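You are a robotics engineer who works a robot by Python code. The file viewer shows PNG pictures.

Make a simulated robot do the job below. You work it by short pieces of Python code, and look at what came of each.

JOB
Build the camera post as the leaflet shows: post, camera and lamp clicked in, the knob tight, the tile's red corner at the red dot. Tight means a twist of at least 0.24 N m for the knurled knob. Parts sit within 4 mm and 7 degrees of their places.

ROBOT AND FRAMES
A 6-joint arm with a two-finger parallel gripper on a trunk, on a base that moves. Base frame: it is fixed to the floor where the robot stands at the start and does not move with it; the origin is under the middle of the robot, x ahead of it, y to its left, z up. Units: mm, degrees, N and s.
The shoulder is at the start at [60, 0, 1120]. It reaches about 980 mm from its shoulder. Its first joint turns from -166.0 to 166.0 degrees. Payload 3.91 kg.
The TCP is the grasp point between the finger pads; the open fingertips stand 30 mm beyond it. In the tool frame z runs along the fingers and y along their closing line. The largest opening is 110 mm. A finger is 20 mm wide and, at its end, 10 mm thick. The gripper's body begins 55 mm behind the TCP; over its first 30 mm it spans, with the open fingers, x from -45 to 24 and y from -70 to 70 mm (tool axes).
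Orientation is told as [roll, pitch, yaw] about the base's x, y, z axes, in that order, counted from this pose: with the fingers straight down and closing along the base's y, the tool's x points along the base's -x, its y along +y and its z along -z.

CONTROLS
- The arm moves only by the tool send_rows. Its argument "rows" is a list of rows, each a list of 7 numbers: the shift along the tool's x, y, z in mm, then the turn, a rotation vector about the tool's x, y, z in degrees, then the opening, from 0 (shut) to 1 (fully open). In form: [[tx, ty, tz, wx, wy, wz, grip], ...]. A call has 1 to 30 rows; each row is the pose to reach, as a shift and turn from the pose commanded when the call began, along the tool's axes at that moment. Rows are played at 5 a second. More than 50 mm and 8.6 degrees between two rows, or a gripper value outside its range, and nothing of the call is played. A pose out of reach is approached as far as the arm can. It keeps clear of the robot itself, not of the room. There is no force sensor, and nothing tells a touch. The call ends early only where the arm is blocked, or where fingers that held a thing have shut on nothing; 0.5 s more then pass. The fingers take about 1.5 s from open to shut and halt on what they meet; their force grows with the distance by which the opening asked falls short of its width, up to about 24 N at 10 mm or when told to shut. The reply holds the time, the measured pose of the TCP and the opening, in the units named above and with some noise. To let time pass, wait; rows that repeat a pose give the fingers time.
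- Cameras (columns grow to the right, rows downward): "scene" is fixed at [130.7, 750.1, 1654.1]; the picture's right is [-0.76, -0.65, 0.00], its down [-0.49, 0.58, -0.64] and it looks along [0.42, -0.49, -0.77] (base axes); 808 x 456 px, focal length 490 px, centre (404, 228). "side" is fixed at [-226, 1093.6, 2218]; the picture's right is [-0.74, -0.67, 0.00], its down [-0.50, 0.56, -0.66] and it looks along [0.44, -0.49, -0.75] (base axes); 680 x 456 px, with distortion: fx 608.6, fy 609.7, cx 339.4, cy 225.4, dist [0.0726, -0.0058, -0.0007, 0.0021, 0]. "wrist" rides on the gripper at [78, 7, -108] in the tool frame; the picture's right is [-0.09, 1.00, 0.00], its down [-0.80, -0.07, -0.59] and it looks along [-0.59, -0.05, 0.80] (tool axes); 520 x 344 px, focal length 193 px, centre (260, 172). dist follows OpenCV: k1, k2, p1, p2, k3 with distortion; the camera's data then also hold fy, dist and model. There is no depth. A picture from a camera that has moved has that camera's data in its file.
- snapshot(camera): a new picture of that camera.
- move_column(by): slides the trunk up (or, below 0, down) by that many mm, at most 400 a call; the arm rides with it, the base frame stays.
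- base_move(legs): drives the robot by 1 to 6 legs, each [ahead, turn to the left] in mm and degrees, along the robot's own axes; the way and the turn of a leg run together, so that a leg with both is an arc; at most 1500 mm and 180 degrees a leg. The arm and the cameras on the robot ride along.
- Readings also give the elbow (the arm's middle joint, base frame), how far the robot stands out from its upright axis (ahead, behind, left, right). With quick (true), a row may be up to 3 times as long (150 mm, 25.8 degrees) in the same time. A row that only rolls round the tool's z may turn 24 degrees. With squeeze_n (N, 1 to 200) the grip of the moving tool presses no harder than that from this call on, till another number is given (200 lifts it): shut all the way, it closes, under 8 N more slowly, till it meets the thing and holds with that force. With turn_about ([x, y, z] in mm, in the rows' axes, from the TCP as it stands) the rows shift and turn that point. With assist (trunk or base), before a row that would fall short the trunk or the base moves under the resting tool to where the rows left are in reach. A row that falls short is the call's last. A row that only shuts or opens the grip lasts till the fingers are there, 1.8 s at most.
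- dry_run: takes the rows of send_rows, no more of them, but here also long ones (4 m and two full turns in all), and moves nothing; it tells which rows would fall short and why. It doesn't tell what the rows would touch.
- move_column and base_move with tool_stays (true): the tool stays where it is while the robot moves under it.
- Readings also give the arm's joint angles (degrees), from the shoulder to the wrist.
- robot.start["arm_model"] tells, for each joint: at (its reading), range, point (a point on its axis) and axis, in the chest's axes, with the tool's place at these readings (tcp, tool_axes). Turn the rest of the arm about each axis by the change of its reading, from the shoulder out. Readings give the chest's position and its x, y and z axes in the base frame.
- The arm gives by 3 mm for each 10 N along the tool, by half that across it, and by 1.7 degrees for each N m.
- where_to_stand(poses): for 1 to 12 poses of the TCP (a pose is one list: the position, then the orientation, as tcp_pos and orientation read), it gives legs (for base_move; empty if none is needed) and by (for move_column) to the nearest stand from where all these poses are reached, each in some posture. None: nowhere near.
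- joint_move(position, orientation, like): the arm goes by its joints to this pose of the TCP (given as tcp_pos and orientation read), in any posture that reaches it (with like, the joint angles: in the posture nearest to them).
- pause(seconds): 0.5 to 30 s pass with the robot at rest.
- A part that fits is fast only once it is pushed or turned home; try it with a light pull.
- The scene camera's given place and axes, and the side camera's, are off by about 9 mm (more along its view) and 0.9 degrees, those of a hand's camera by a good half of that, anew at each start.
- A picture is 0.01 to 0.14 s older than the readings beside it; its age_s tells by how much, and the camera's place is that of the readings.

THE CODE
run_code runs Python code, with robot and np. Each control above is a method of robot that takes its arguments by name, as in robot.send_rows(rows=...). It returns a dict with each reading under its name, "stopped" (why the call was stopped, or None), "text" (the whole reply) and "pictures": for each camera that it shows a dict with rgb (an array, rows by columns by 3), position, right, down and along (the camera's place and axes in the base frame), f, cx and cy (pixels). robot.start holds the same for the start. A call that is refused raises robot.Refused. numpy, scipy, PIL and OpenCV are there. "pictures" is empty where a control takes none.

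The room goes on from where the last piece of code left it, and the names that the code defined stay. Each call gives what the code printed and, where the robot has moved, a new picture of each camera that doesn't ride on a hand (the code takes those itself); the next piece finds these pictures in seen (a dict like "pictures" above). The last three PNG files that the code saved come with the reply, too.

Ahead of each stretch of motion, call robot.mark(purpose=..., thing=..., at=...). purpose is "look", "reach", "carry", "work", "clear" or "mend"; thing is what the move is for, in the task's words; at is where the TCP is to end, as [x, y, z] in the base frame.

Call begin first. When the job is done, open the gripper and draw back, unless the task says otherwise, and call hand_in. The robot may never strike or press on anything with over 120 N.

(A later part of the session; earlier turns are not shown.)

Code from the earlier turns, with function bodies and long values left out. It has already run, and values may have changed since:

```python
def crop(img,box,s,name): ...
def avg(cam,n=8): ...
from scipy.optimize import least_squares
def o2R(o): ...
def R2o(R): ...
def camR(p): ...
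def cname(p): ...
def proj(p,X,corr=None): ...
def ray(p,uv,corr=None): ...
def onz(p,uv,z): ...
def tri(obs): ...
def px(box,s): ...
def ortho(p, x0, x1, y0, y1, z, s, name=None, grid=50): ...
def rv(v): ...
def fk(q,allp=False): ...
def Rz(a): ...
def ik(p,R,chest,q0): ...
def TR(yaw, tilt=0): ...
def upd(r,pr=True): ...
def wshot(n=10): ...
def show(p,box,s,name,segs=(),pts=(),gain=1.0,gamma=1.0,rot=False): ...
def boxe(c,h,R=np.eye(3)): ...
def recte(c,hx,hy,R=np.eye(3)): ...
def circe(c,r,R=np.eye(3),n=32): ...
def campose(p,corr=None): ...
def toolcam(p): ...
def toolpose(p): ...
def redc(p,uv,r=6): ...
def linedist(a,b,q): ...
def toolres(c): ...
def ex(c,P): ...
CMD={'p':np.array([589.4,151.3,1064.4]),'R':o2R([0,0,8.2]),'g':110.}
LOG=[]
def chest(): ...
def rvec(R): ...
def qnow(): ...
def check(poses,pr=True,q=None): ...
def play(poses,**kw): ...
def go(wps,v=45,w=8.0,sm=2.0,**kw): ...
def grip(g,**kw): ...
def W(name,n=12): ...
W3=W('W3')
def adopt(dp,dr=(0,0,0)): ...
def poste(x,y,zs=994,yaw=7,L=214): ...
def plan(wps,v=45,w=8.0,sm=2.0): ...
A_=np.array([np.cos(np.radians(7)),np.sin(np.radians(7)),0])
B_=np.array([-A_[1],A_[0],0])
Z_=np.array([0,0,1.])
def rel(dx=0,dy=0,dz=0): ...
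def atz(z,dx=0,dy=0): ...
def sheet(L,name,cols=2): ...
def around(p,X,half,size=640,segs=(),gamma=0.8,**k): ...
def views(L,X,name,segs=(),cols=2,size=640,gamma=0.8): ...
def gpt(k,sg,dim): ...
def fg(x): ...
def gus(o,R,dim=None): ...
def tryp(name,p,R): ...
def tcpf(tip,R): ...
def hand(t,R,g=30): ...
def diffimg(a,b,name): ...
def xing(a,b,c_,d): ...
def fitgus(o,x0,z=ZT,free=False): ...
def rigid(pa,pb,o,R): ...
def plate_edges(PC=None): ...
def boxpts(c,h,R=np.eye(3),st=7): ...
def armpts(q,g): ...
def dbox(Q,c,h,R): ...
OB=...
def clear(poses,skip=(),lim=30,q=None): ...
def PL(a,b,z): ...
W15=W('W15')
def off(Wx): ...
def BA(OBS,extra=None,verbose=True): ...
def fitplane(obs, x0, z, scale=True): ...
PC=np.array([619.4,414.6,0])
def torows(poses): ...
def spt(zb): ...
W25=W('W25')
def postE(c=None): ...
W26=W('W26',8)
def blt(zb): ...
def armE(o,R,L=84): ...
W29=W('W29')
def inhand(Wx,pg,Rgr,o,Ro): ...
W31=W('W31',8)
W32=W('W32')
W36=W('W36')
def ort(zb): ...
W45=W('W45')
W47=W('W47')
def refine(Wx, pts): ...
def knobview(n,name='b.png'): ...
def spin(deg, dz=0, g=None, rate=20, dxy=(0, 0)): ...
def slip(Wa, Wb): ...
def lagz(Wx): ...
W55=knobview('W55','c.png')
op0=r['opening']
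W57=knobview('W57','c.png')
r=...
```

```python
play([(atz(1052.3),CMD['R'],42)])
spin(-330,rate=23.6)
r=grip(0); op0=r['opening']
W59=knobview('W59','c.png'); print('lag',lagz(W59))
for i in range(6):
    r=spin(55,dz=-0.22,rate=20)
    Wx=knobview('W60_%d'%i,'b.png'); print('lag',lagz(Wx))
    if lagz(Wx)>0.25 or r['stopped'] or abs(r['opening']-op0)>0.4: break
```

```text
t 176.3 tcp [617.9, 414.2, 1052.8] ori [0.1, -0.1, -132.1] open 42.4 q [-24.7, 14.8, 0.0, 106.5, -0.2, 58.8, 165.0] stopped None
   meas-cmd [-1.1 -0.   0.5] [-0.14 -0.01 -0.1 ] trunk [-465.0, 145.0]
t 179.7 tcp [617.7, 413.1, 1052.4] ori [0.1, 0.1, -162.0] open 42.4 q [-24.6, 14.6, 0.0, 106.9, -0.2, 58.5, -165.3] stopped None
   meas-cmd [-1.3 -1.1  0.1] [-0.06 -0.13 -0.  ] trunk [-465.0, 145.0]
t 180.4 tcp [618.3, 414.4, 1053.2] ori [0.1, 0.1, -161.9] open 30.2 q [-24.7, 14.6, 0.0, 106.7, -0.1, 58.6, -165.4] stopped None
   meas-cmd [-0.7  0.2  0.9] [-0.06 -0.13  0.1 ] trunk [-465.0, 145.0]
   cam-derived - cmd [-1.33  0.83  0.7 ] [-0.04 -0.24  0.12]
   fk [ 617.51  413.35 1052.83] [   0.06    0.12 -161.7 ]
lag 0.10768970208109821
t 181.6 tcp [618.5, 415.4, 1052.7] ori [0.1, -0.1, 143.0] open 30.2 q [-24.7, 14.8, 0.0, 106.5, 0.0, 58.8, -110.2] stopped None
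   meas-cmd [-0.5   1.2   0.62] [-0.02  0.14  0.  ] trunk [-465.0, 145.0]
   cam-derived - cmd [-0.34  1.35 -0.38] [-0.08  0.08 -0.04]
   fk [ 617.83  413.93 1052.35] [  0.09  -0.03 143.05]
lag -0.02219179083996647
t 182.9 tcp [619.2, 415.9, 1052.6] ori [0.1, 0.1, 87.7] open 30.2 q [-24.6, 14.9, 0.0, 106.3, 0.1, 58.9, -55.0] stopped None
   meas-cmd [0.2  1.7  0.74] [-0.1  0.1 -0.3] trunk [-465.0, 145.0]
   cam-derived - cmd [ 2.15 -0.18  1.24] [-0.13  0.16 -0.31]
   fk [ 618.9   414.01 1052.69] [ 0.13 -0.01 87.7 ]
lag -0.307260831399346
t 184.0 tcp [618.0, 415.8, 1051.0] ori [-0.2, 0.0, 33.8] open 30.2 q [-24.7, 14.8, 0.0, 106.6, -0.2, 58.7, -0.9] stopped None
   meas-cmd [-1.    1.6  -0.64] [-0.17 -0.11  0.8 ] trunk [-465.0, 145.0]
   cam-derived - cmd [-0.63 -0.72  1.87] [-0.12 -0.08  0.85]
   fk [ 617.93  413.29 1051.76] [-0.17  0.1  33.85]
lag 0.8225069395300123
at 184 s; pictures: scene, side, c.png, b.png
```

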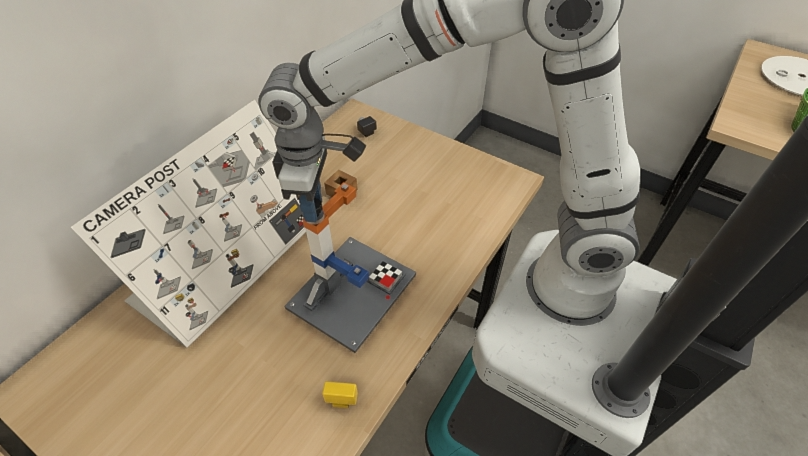

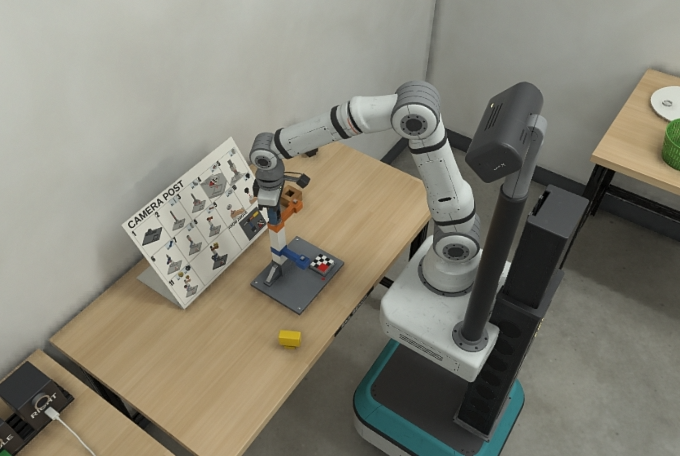

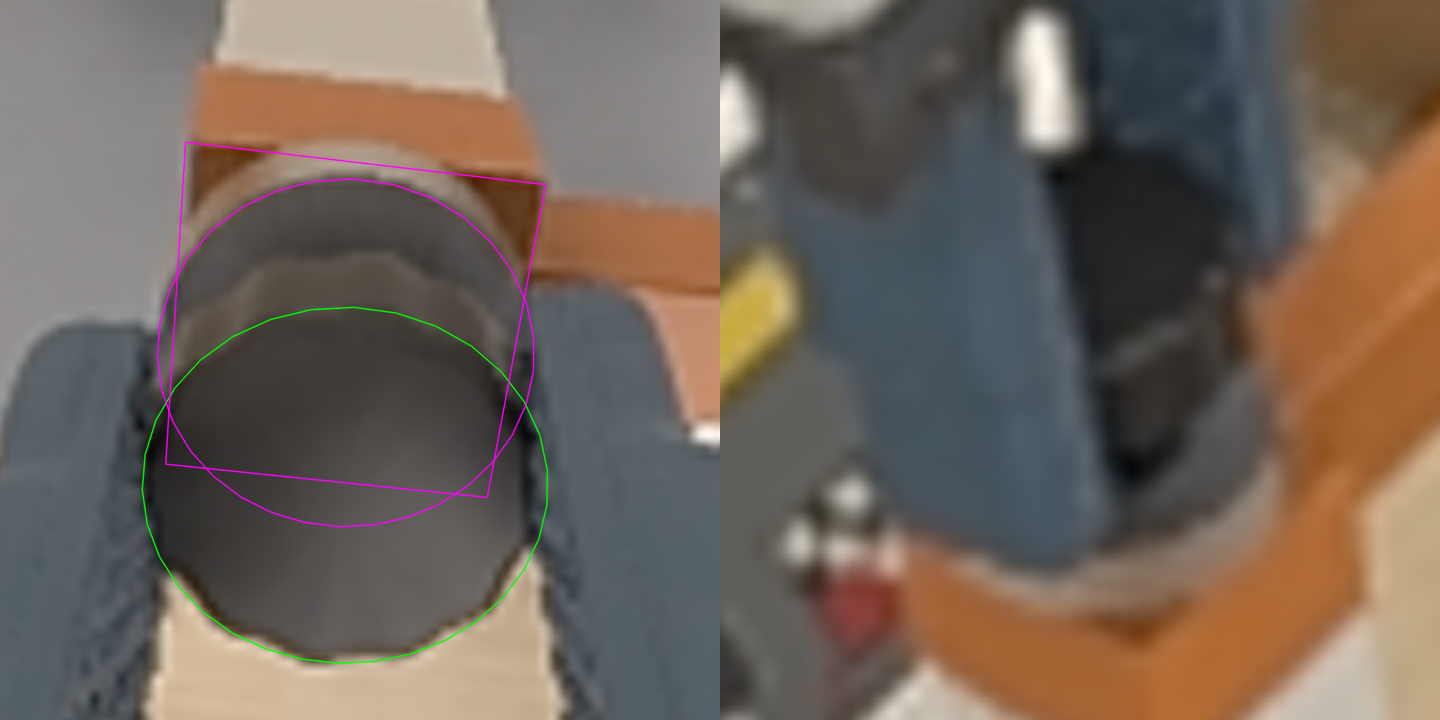

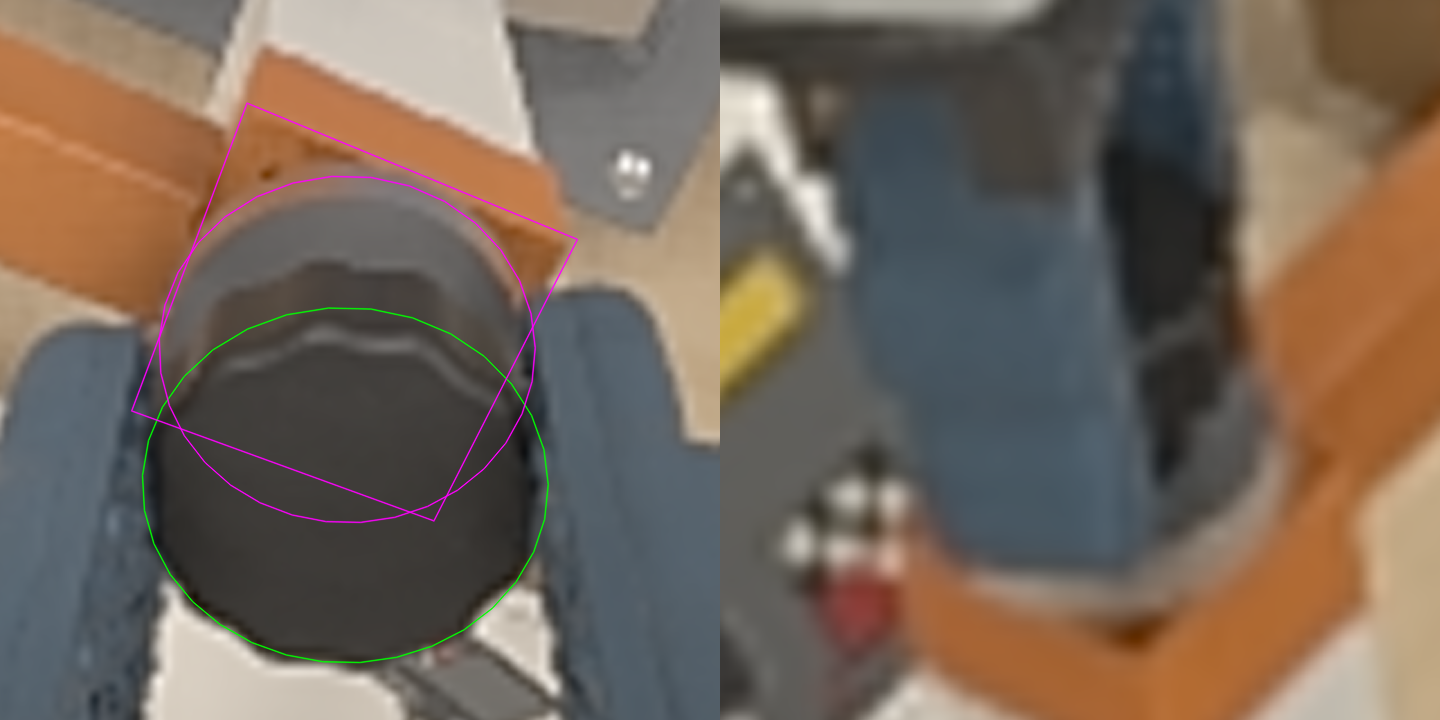

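```python
S60=avg('scene',6)
vc=views([(W3,20),(W29,18),(W31,20),(S60,15),(W36,55),(W45,55)],[910,-15,800],'a.png',gamma=0.5,cols=3,size=520)
vm=views([(W32,44),(W26,38),(W25,20),(S60,22),(W15,52),(W47,18)],[435,562,805],'b.png',gamma=0.9,cols=3,size=520)
```

```text
at 184 s; pictures: a.png, b.png
```

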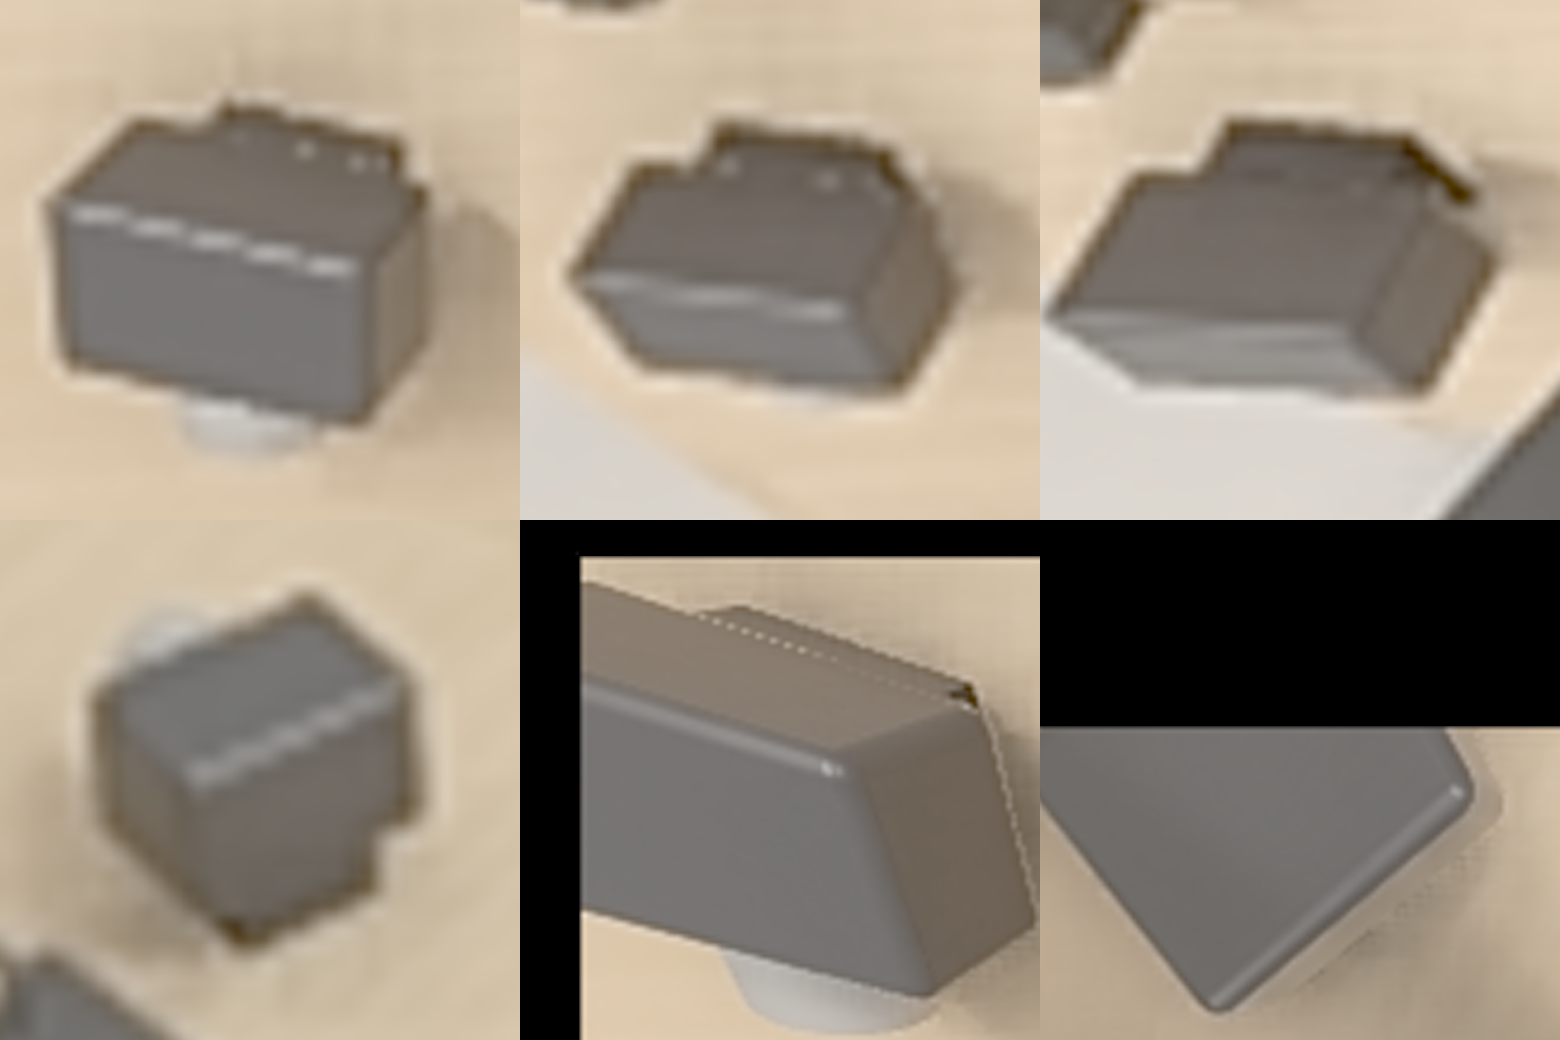

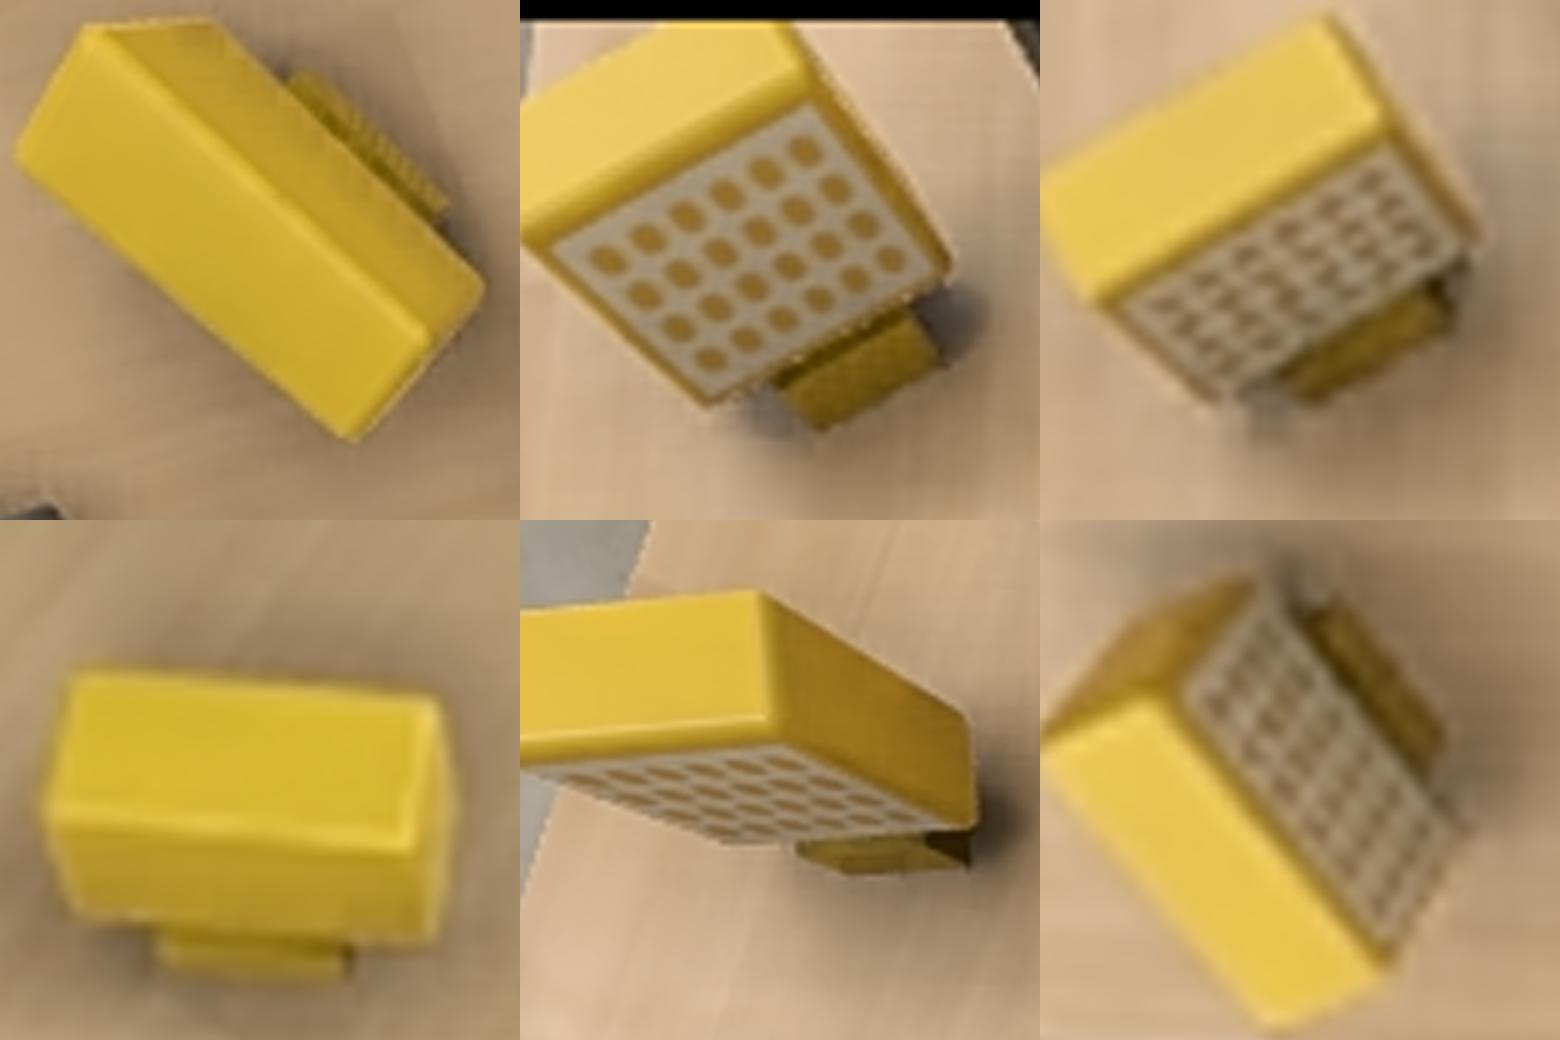

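```python
ZT=779.6
def fitpart(L,f,x0):
    def pt(k,sx,sy,x):
        hx,hy,H,zb,fx,fy=x[3:]
        return np.r_[x[:2],ZT]+Rz(x[2])@{'t':[sx*hx,sy*hy,H],'b':[sx*hx,sy*hy,zb],'f':[sx*fx,sy*fy,0]}[k]
    s=least_squares(lambda x:np.concatenate([proj(f(u,v)[0],pt(k,sx,sy,x))-f(u,v)[1] for k,sx,sy,u,v in L]),x0); print(s.x,np.std(s.fun)); return s.x
CA=fitpart([('t',-1,-1,45,203),('t',-1,1,372,262),('t',1,1,367,430),('t',1,-1,63,368),('b',-1,-1,132,117),('b',-1,1,432,185),('b',1,1,435,340),('f',-1,-1,225,97),('f',-1,1,405,137),
('t',-1,-1,562,272),('t',-1,1,850,305),('t',1,1,900,400),('t',1,-1,635,365),('f',-1,-1,717,120),('f',-1,1,885,142),
('t',-1,-1,1043,313),('t',1,1,1428,400),('t',1,-1,1138,387),('f',-1,-1,1230,118),('f',-1,1,1415,133),('f',1,1,1482,192),
('t',1,1,88,690),('t',1,-1,312,588),('t',-1,-1,415,672),('t',-1,1,195,790),('f',-1,1,240,955),('f',-1,-1,382,888),
('t',-1,1,850,765),('t',1,1,930,1002),('f',-1,-1,742,603),('f',-1,1,975,684),('t',-1,1,1213,1020),('t',-1,-1,1480,793)],vc,[910,-15,-15,15,22,40,12,13,13])
LA=fitpart([('t',-1,-1,88,20),('t',1,-1,12,160),('t',1,1,350,446),('t',-1,1,432,338),('f',-1,-1,310,68),('f',-1,1,452,205),('f',1,-1,820,433),('f',1,1,945,362),('b',1,-1,703,412),('b',1,1,955,275),
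('t',-1,1,1330,10),('t',1,1,1392,125),('t',1,-1,1092,310),('f',1,-1,1308,405),('f',1,1,1455,325),('t',1,1,72,665),('t',1,-1,437,698),('t',-1,-1,418,840),('t',-1,1,45,808),('f',-1,1,160,968),('f',-1,-1,350,985),('t',-1,1,760,588),('f',1,1,972,868),('f',1,-1,840,876)],vm,[435,562,-55,12,28,50,12,13,13])
def partE(x,o=None,R=None):
    o=np.r_[x[:2],ZT] if o is None else o; R=Rz(x[2]) if R is None else R; hx,hy,H,zb,fx,fy=x[3:]
    return boxe(o+R@[0,0,(H+zb)/2],[hx,hy,(H-zb)/2],R)+recte(o,fx,fy,R)
OB['knob']=(PC+1022*Z_,[16,16,16],Rz(7)); OB['camera']=([CA[0],CA[1],ZT+20],[CA[3],CA[4],20],Rz(CA[2])); OB['lamp']=([LA[0],LA[1],ZT+26],[LA[3],LA[4],26],Rz(LA[2]))
tl=-8; CTp=np.array([0,0,18.])
Rc=TR(CA[2],tl); pgc=tcpf(np.r_[CA[:2],ZT]+CTp,Rc); Rpc=TR(187,tl)
def cat(zb): return tcpf(PL(-85,0,zb)+CTp,Rpc)
wps=[(atz(1086),None,46,25),(PL(50,-90,1085),TR(20),56),(pgc+[-25,25,100],Rc,66),(pgc+[0,0,36],Rc,66,25)]
CMD['g']=46; ps=plan(wps+[(pgc,Rc,60,15),(pgc+50*Z_,Rc,44),([700,90,930],TR(70,tl)),(PL(-120,-190,985),TR(150,tl)),(cat(935)-70*B_-15*A_,Rpc),cat(930),cat(903)]); CMD['g']=0; check(ps); clear(ps,lim=40)
```

```text
[910.25 -14.   -13.87  15.39  22.39  39.11  12.38  13.05  13.81] 0.5078526207247617
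[430.82 567.59 -55.48  11.41  26.85  49.15  13.14  13.77  14.5 ] 0.7064828622088588
rows 49 ok True err 0.0 min [ -33.   -3.   43.  -13.   31. -147.] max [ 22.  69. 141.   1.  77.   1.] end [ -33.   12.  131.   -9.   31. -139.]
clear {('fingers', 'post'): (18.0, 0), ('fingers', 'stud'): (17.6, 0), ('fingers', 'orange'): (18.5, 0), ('fingers', 'knob'): (-0.1, 1), ('fingers', 'camera'): (3.1, 19), ('wrist', 'wall'): (37.7, 18), ('fingers', 'table'): (28.7, 18), ('fingers', 'bluepeg'): (18.5, 48), ('fingers', 'blue'): (17.7, 48), ('cam', 'knob'): (22.7, 48)}
at 184 s; pictures: none, as the robot has not moved
```

```python
robot.mark(purpose='clear',thing='knob',at=atz(1086).tolist())
play([(CMD['p'],CMD['R'],46)])
W61=knobview('W61','c.png'); print('lag after release',lagz(W61))
robot.mark(purpose='reach',thing='camera',at=pgc.tolist())
go(wps)
W62=W('W62'); S62=avg('scene',6)
show(W62,(190,70,330,190),8,'b.png',[partE(CA)],gamma=0.55)
views([(S62,55)],PL(-30,-30,950),'a.png',[armE(PC+881*Z_,Rz(7),85),armE(PC+984.6*Z_,Rz(97),85)],cols=1,size=1000)
```

```text
t 184.8 tcp [618.2, 415.9, 1050.8] ori [-0.2, 0.1, 32.8] open 46.2 q [-24.7, 14.8, 0.0, 106.5, -0.2, 58.7, 0.2] stopped None
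   meas-cmd [-0.8   1.7  -0.84] [-0.22 -0.02 -0.2 ] trunk [-465.0, 145.0]
   cam-derived - cmd [0.38 0.24 0.81] [-0.31 -0.03 -0.23]
   fk [ 618.47  413.64 1052.35] [-0.17 -0.   32.75]
lag after release -0.2150138935246685
t 188.9 tcp [914.1, -16.1, 863.8] ori [-0.3, 8.1, -14.0] open 66.1 q [22.2, 67.4, 0.0, 42.8, -0.3, 77.9, 0.1] stopped None
   meas-cmd [-0.2  -1.1   0.49] [-0.26  0.17 -0.09] trunk [-465.0, 145.0]
   cam-derived - cmd [-0.39 -0.67  0.93] [-0.21  0.14 -0.13]
at 189 s; pictures: scene, side, c.png, b.png, a.png
```

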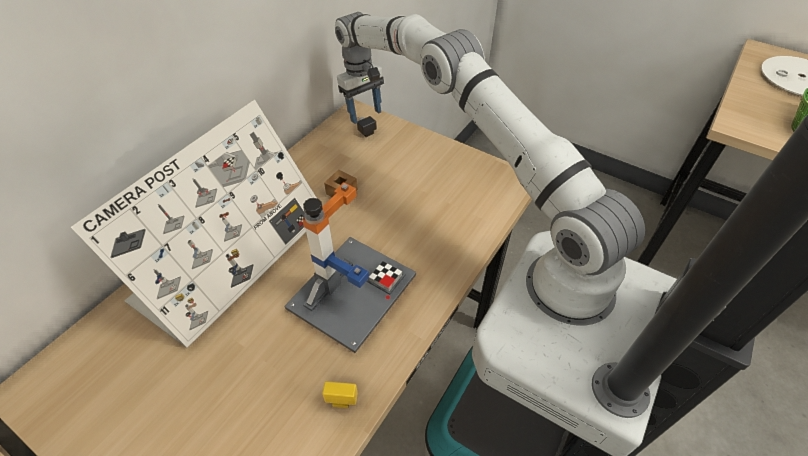

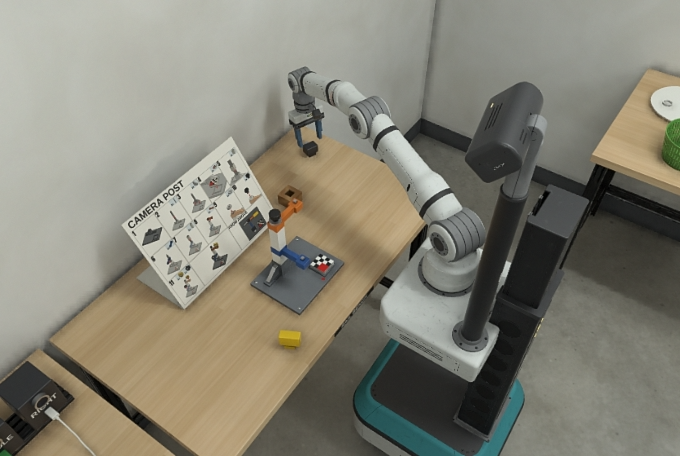

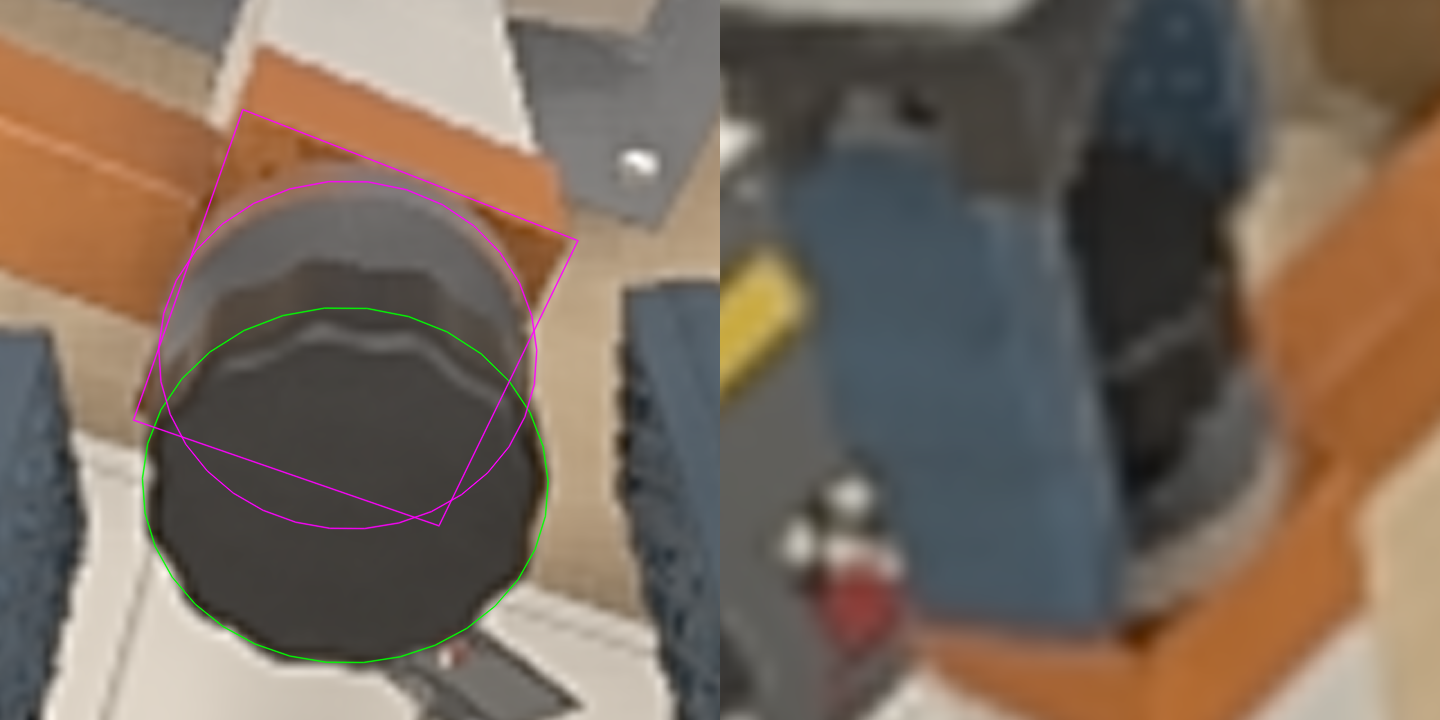

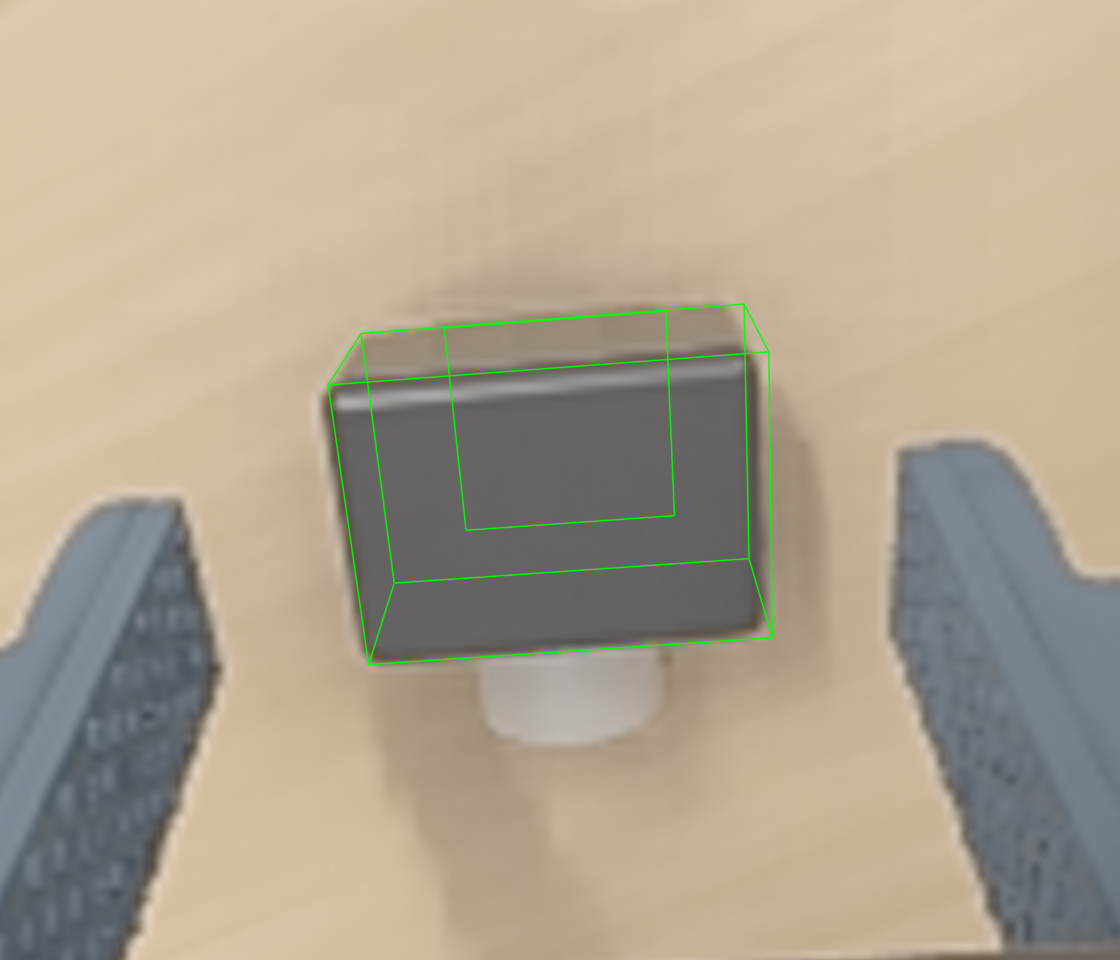

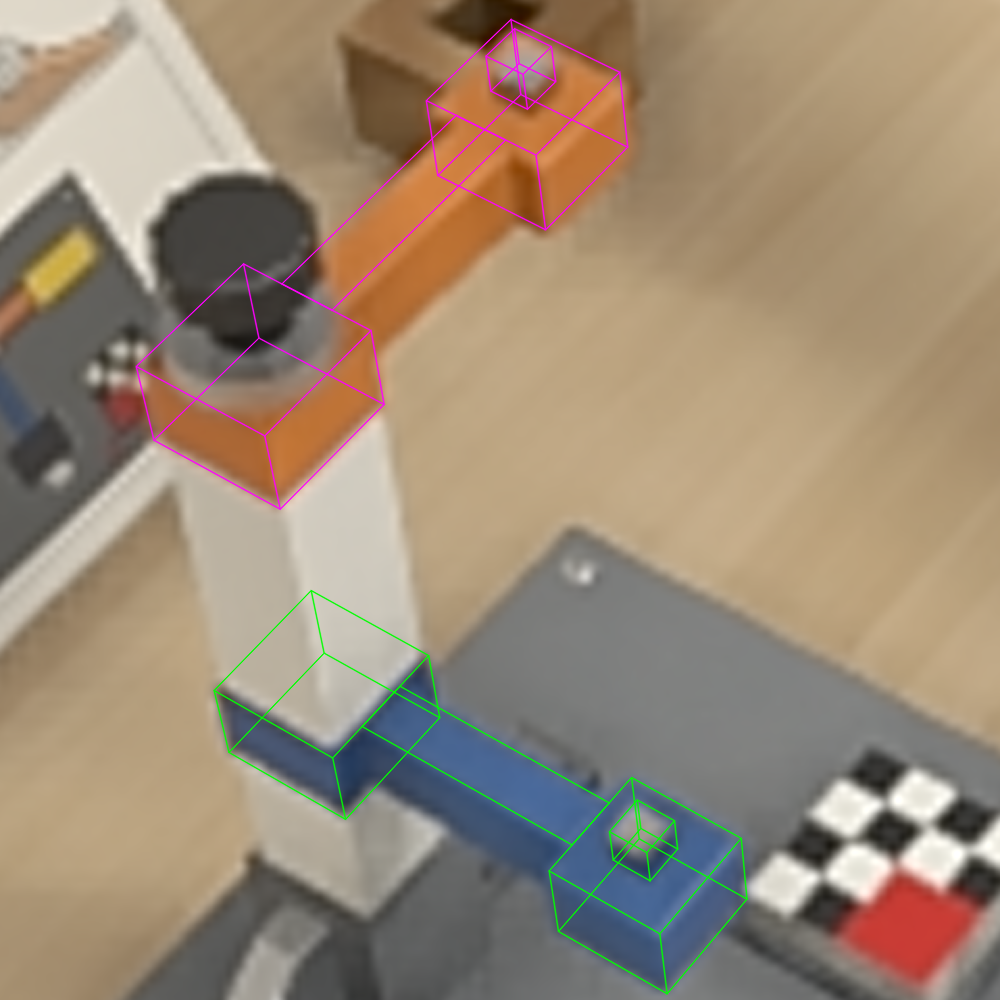

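```python
go([(pgc+[0,0,-0.5],Rc,60)],v=15)
r=grip(0); assert 42<r['opening']<47
W63=W('W63',8); del OB['camera']
wps=[(pgc+45*Z_,None,None,25),([720,85,915],TR(70,tl)),(PL(-95,-170,975),TR(150,tl)),(cat(930)-55*B_-32*A_,TR(183,tl)),(cat(924)-28*A_,Rpc,None,25)]
ps=plan(wps); assert check(ps); b=clear(ps)
assert min([v[0] for k,v in b.items() if k[0]!='fingers']+[99])>15
robot.mark(purpose='carry',thing='camera',at=cat(903).tolist())
play(ps)
W64=W('W64'); S64=avg('scene',4)
o,Rg=inhand(W64,pgc,Rc,np.r_[CA[:2],ZT],Rz(CA[2]))
show(W64,(0,0,520,344),3,'a.png'); show(W64,(200,55,320,185),9,'b.png',[partE(CA,o,Rg),armE(PC+881.3*Z_,Rz(7),85)],gamma=0.6); show(W64,(200,55,320,185),9,'c.png',gamma=0.6)
```

```text
t 190.1 tcp [914.2, -15.7, 827.1] ori [-0.3, 8.1, -14.0] open 60.6 q [22.1, 70.1, 0.0, 42.9, -0.3, 75.0, 0.1] stopped None
   meas-cmd [-0.1  -0.7   0.29] [-0.26  0.17 -0.09] trunk [-465.0, 145.0]
t 191.3 tcp [913.9, -15.8, 827.6] ori [0.0, 7.9, -14.1] open 45.0 q [22.2, 69.8, 0.0, 43.4, 0.0, 74.6, -0.1] stopped None
   meas-cmd [-0.4  -0.8   0.79] [-0.02 -0.1  -0.23] trunk [-465.0, 145.0]
   cam-derived - cmd [ 0.1  -0.75  1.56] [-0.05 -0.15 -0.13]
rows 31 ok True err 0.0 min [ -35.    1.   43.  -13.   34. -139.] max [ 22.  70. 139.  -0.  77.  -0.] end [ -35.    7.  133.   -8.   34. -137.]
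clear {('fingers', 'table'): (20.0, 0)}
t 197.8 tcp [502.8, 395.2, 972.7] ori [0.2, 7.7, -173.5] open 45.0 q [-34.3, 5.8, 0.0, 133.9, -8.4, 34.3, -137.4] stopped None
   meas-cmd [-0.62  1.37  0.29] [-0.23  0.28 -0.06] trunk [-465.0, 145.0]
t 198.3 tcp [502.9, 400.6, 972.0] ori [0.2, 7.7, -172.9] open 45.0 q [-35.1, 6.5, 0.0, 133.3, -8.5, 34.2, -137.0] stopped None
   meas-cmd [-0.2   0.28  0.29] [-0.23  0.27  0.07] trunk [-465.0, 145.0]
   cam-derived - cmd [0.28 0.13 0.47] [-0.2   0.16  0.09]
at 198 s; pictures: scene, side, a.png, b.png, c.png
```

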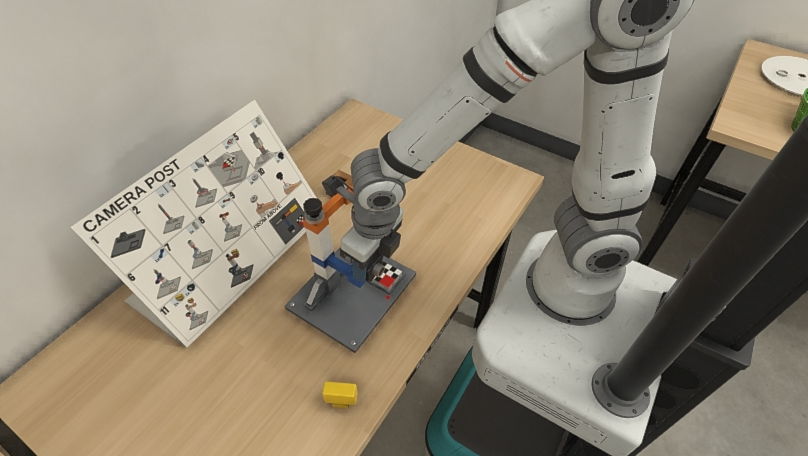

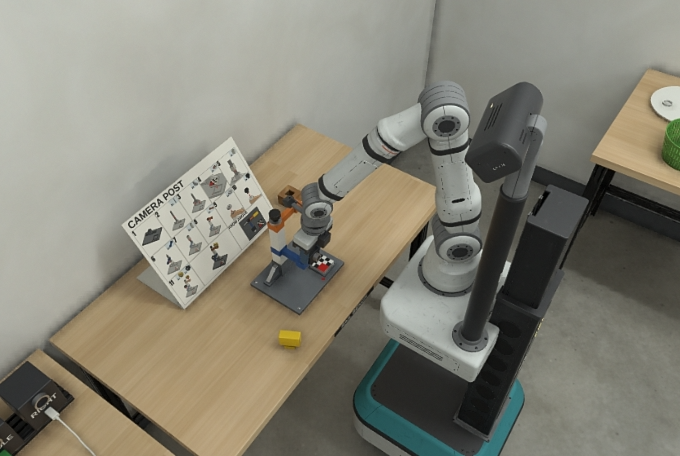

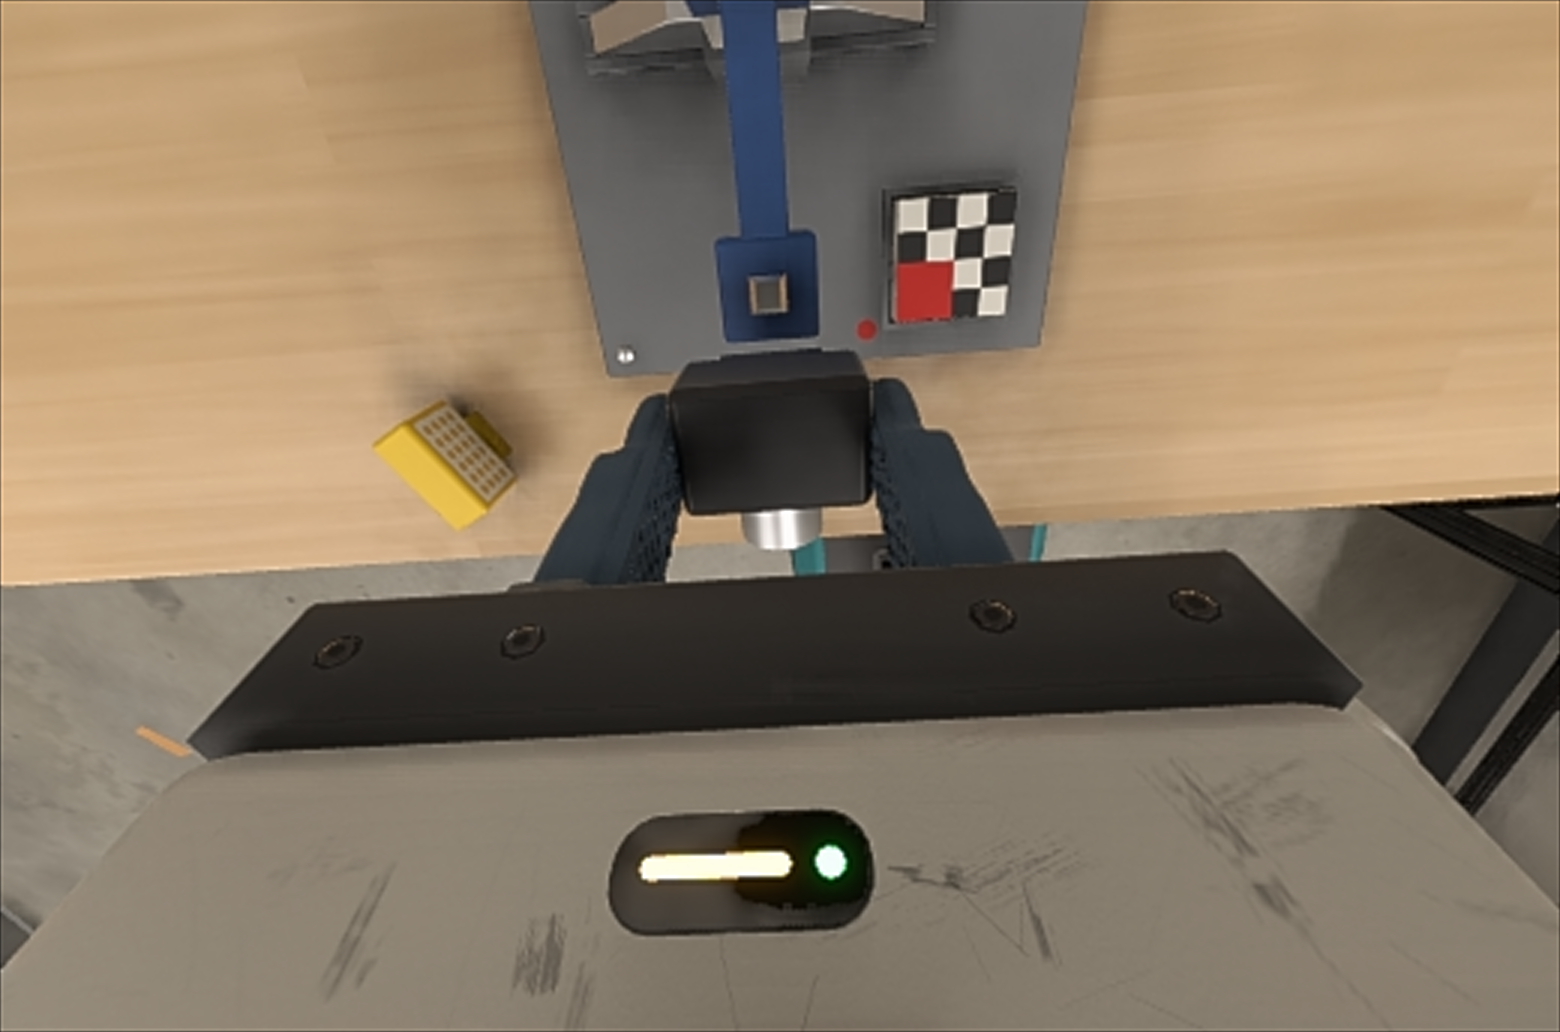

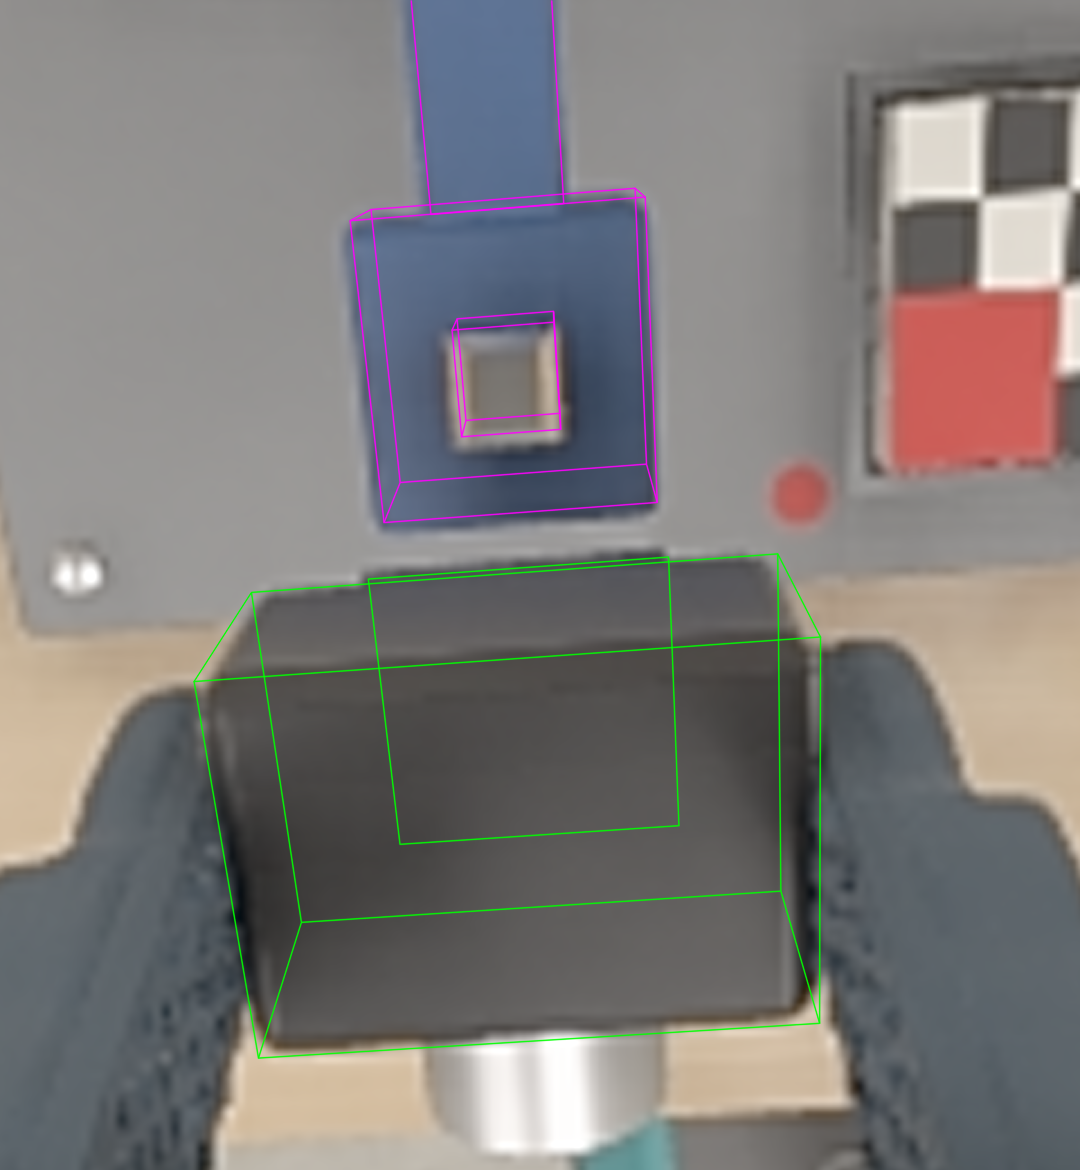

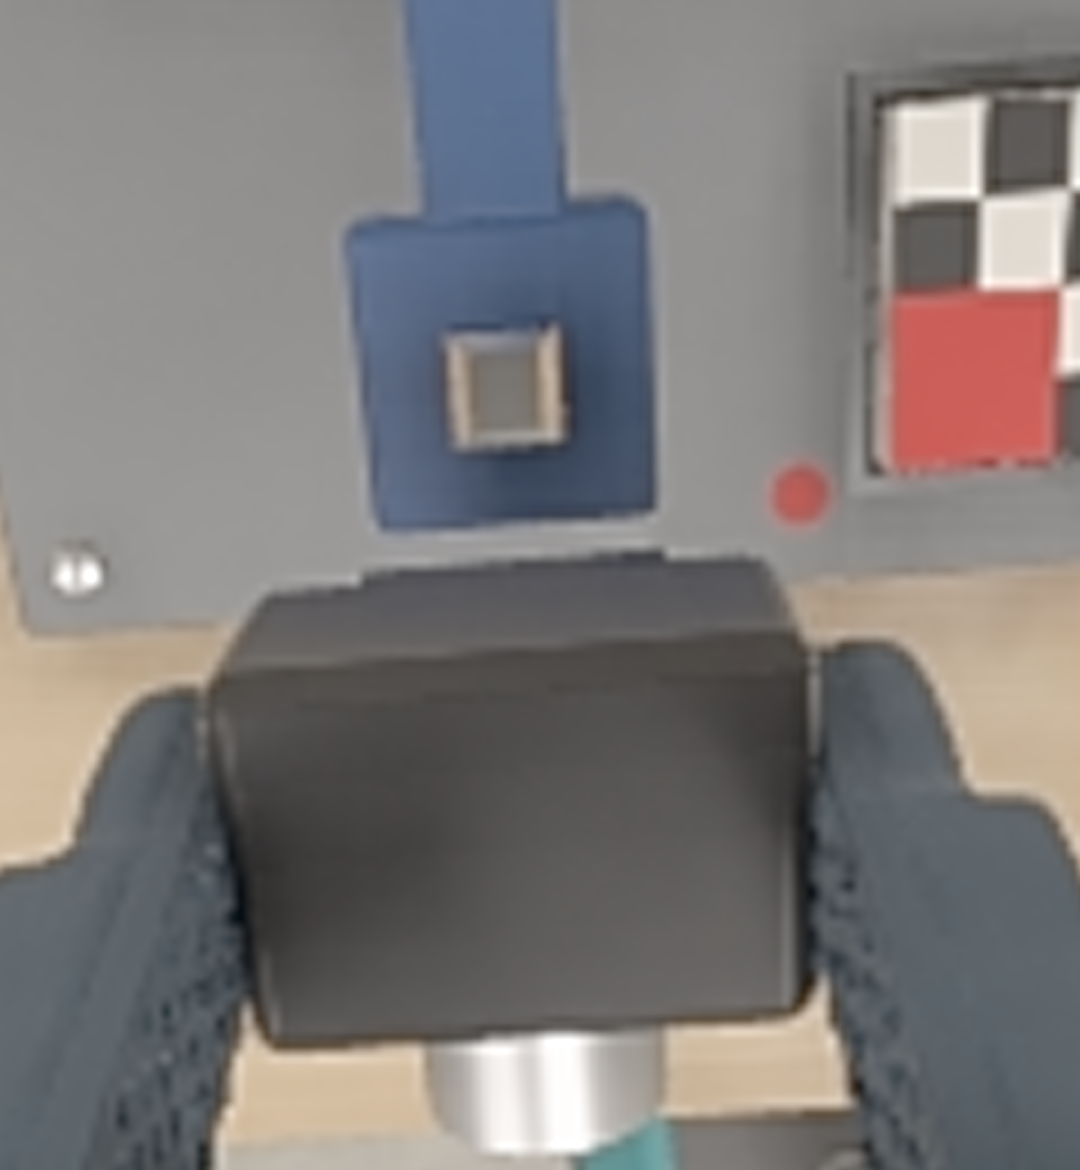

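```python
import inspect
print(CMD)
w=px((200,55),9)
pk=onz(W64,w(506,390),913)
print('peg',pk,'foot',o,'d',pk-o, (pk-o)@A_,(pk-o)@B_)
print('cat903',cat(903),'cat924',cat(924))
print(np.round(Rg,3))
print(OB.keys())
```

```text
{'p': array([503.1 , 400.32, 971.71]), 'R': array([[ 0.98,  0.12,  0.14],
       [ 0.12, -0.99,  0.02],
       [ 0.14,  0.  , -0.99]]), 'g': np.float64(0.0)}
peg [534.14 404.31 913.  ] foot [507.39 400.8  924.46] d [ 26.76   3.51 -11.46] 26.985373151164044 0.2222893051924683
cat903 [530.89 403.73 950.71] cat924 [530.89 403.73 971.71]
[[-0.99  0.12  0.  ]
 [-0.12 -0.99  0.  ]
 [ 0.    0.    1.  ]]
dict_keys(['post', 'stud', 'sock', 'leaf', 'lamp', 'holder', 'table', 'blue', 'bluepeg', 'wall', 'orange', 'orpeg', 'knob'])
at 198 s; pictures: none, as the robot has not moved
```

```python
d=pk-o; d[2]=0
Pcam=CMD['p']+d
robot.mark(purpose='carry',thing='camera',at=[float(Pcam[0]),float(Pcam[1]),951.7])
p1=Pcam.copy(); p1[2]=967
p2=Pcam.copy(); p2[2]=963
p3=Pcam.copy(); p3[2]=956
wps=[(p1,None,None,12),(p2,None,None,4),(p3,None,None,3)]
ps=plan(wps,sm=1.0); print(np.round([p[0] for p in ps],1)); clear(ps)
r=play(ps)
W65=W('W65')
o5,Rg5=inhand(W65,pgc,Rc,np.r_[CA[:2],ZT],Rz(CA[2]))
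print(o5)
show(W65,(170,30,350,160),6,'a.png',[partE(CA,o5,Rg5),armE(PC+881.3*Z_,Rz(7),85)],gamma=0.7)
show(W65,(170,30,350,160),6,'b.png',[],gamma=0.7);
```

```text
[[508.4 401.  970.8]
 [519.4 402.5 968.8]
 [528.6 403.7 966.6]
 [529.9 403.8 963.1]
 [529.9 403.8 960.2]
 [529.9 403.8 957.3]
 [529.9 403.8 956. ]]
clear {('fingers', 'bluepeg'): (12.6, 6), ('fingers', 'blue'): (21.9, 6), ('cam', 'knob'): (28.1, 6)}
t 199.9 tcp [529.8, 405.9, 956.8] ori [-0.1, 8.1, -172.9] open 45.0 q [-32.7, 10.8, 0.0, 130.9, -8.4, 31.9, -139.3] stopped None
   meas-cmd [-0.06  2.07  0.8 ] [ 0.11 -0.09  0.11] trunk [-465.0, 145.0]
   cam-derived - cmd [0.21 1.19 1.37] [ 0.09 -0.02  0.13]
[534.23 405.61 909.66]
at 200 s; pictures: scene, side, a.png, b.png
```

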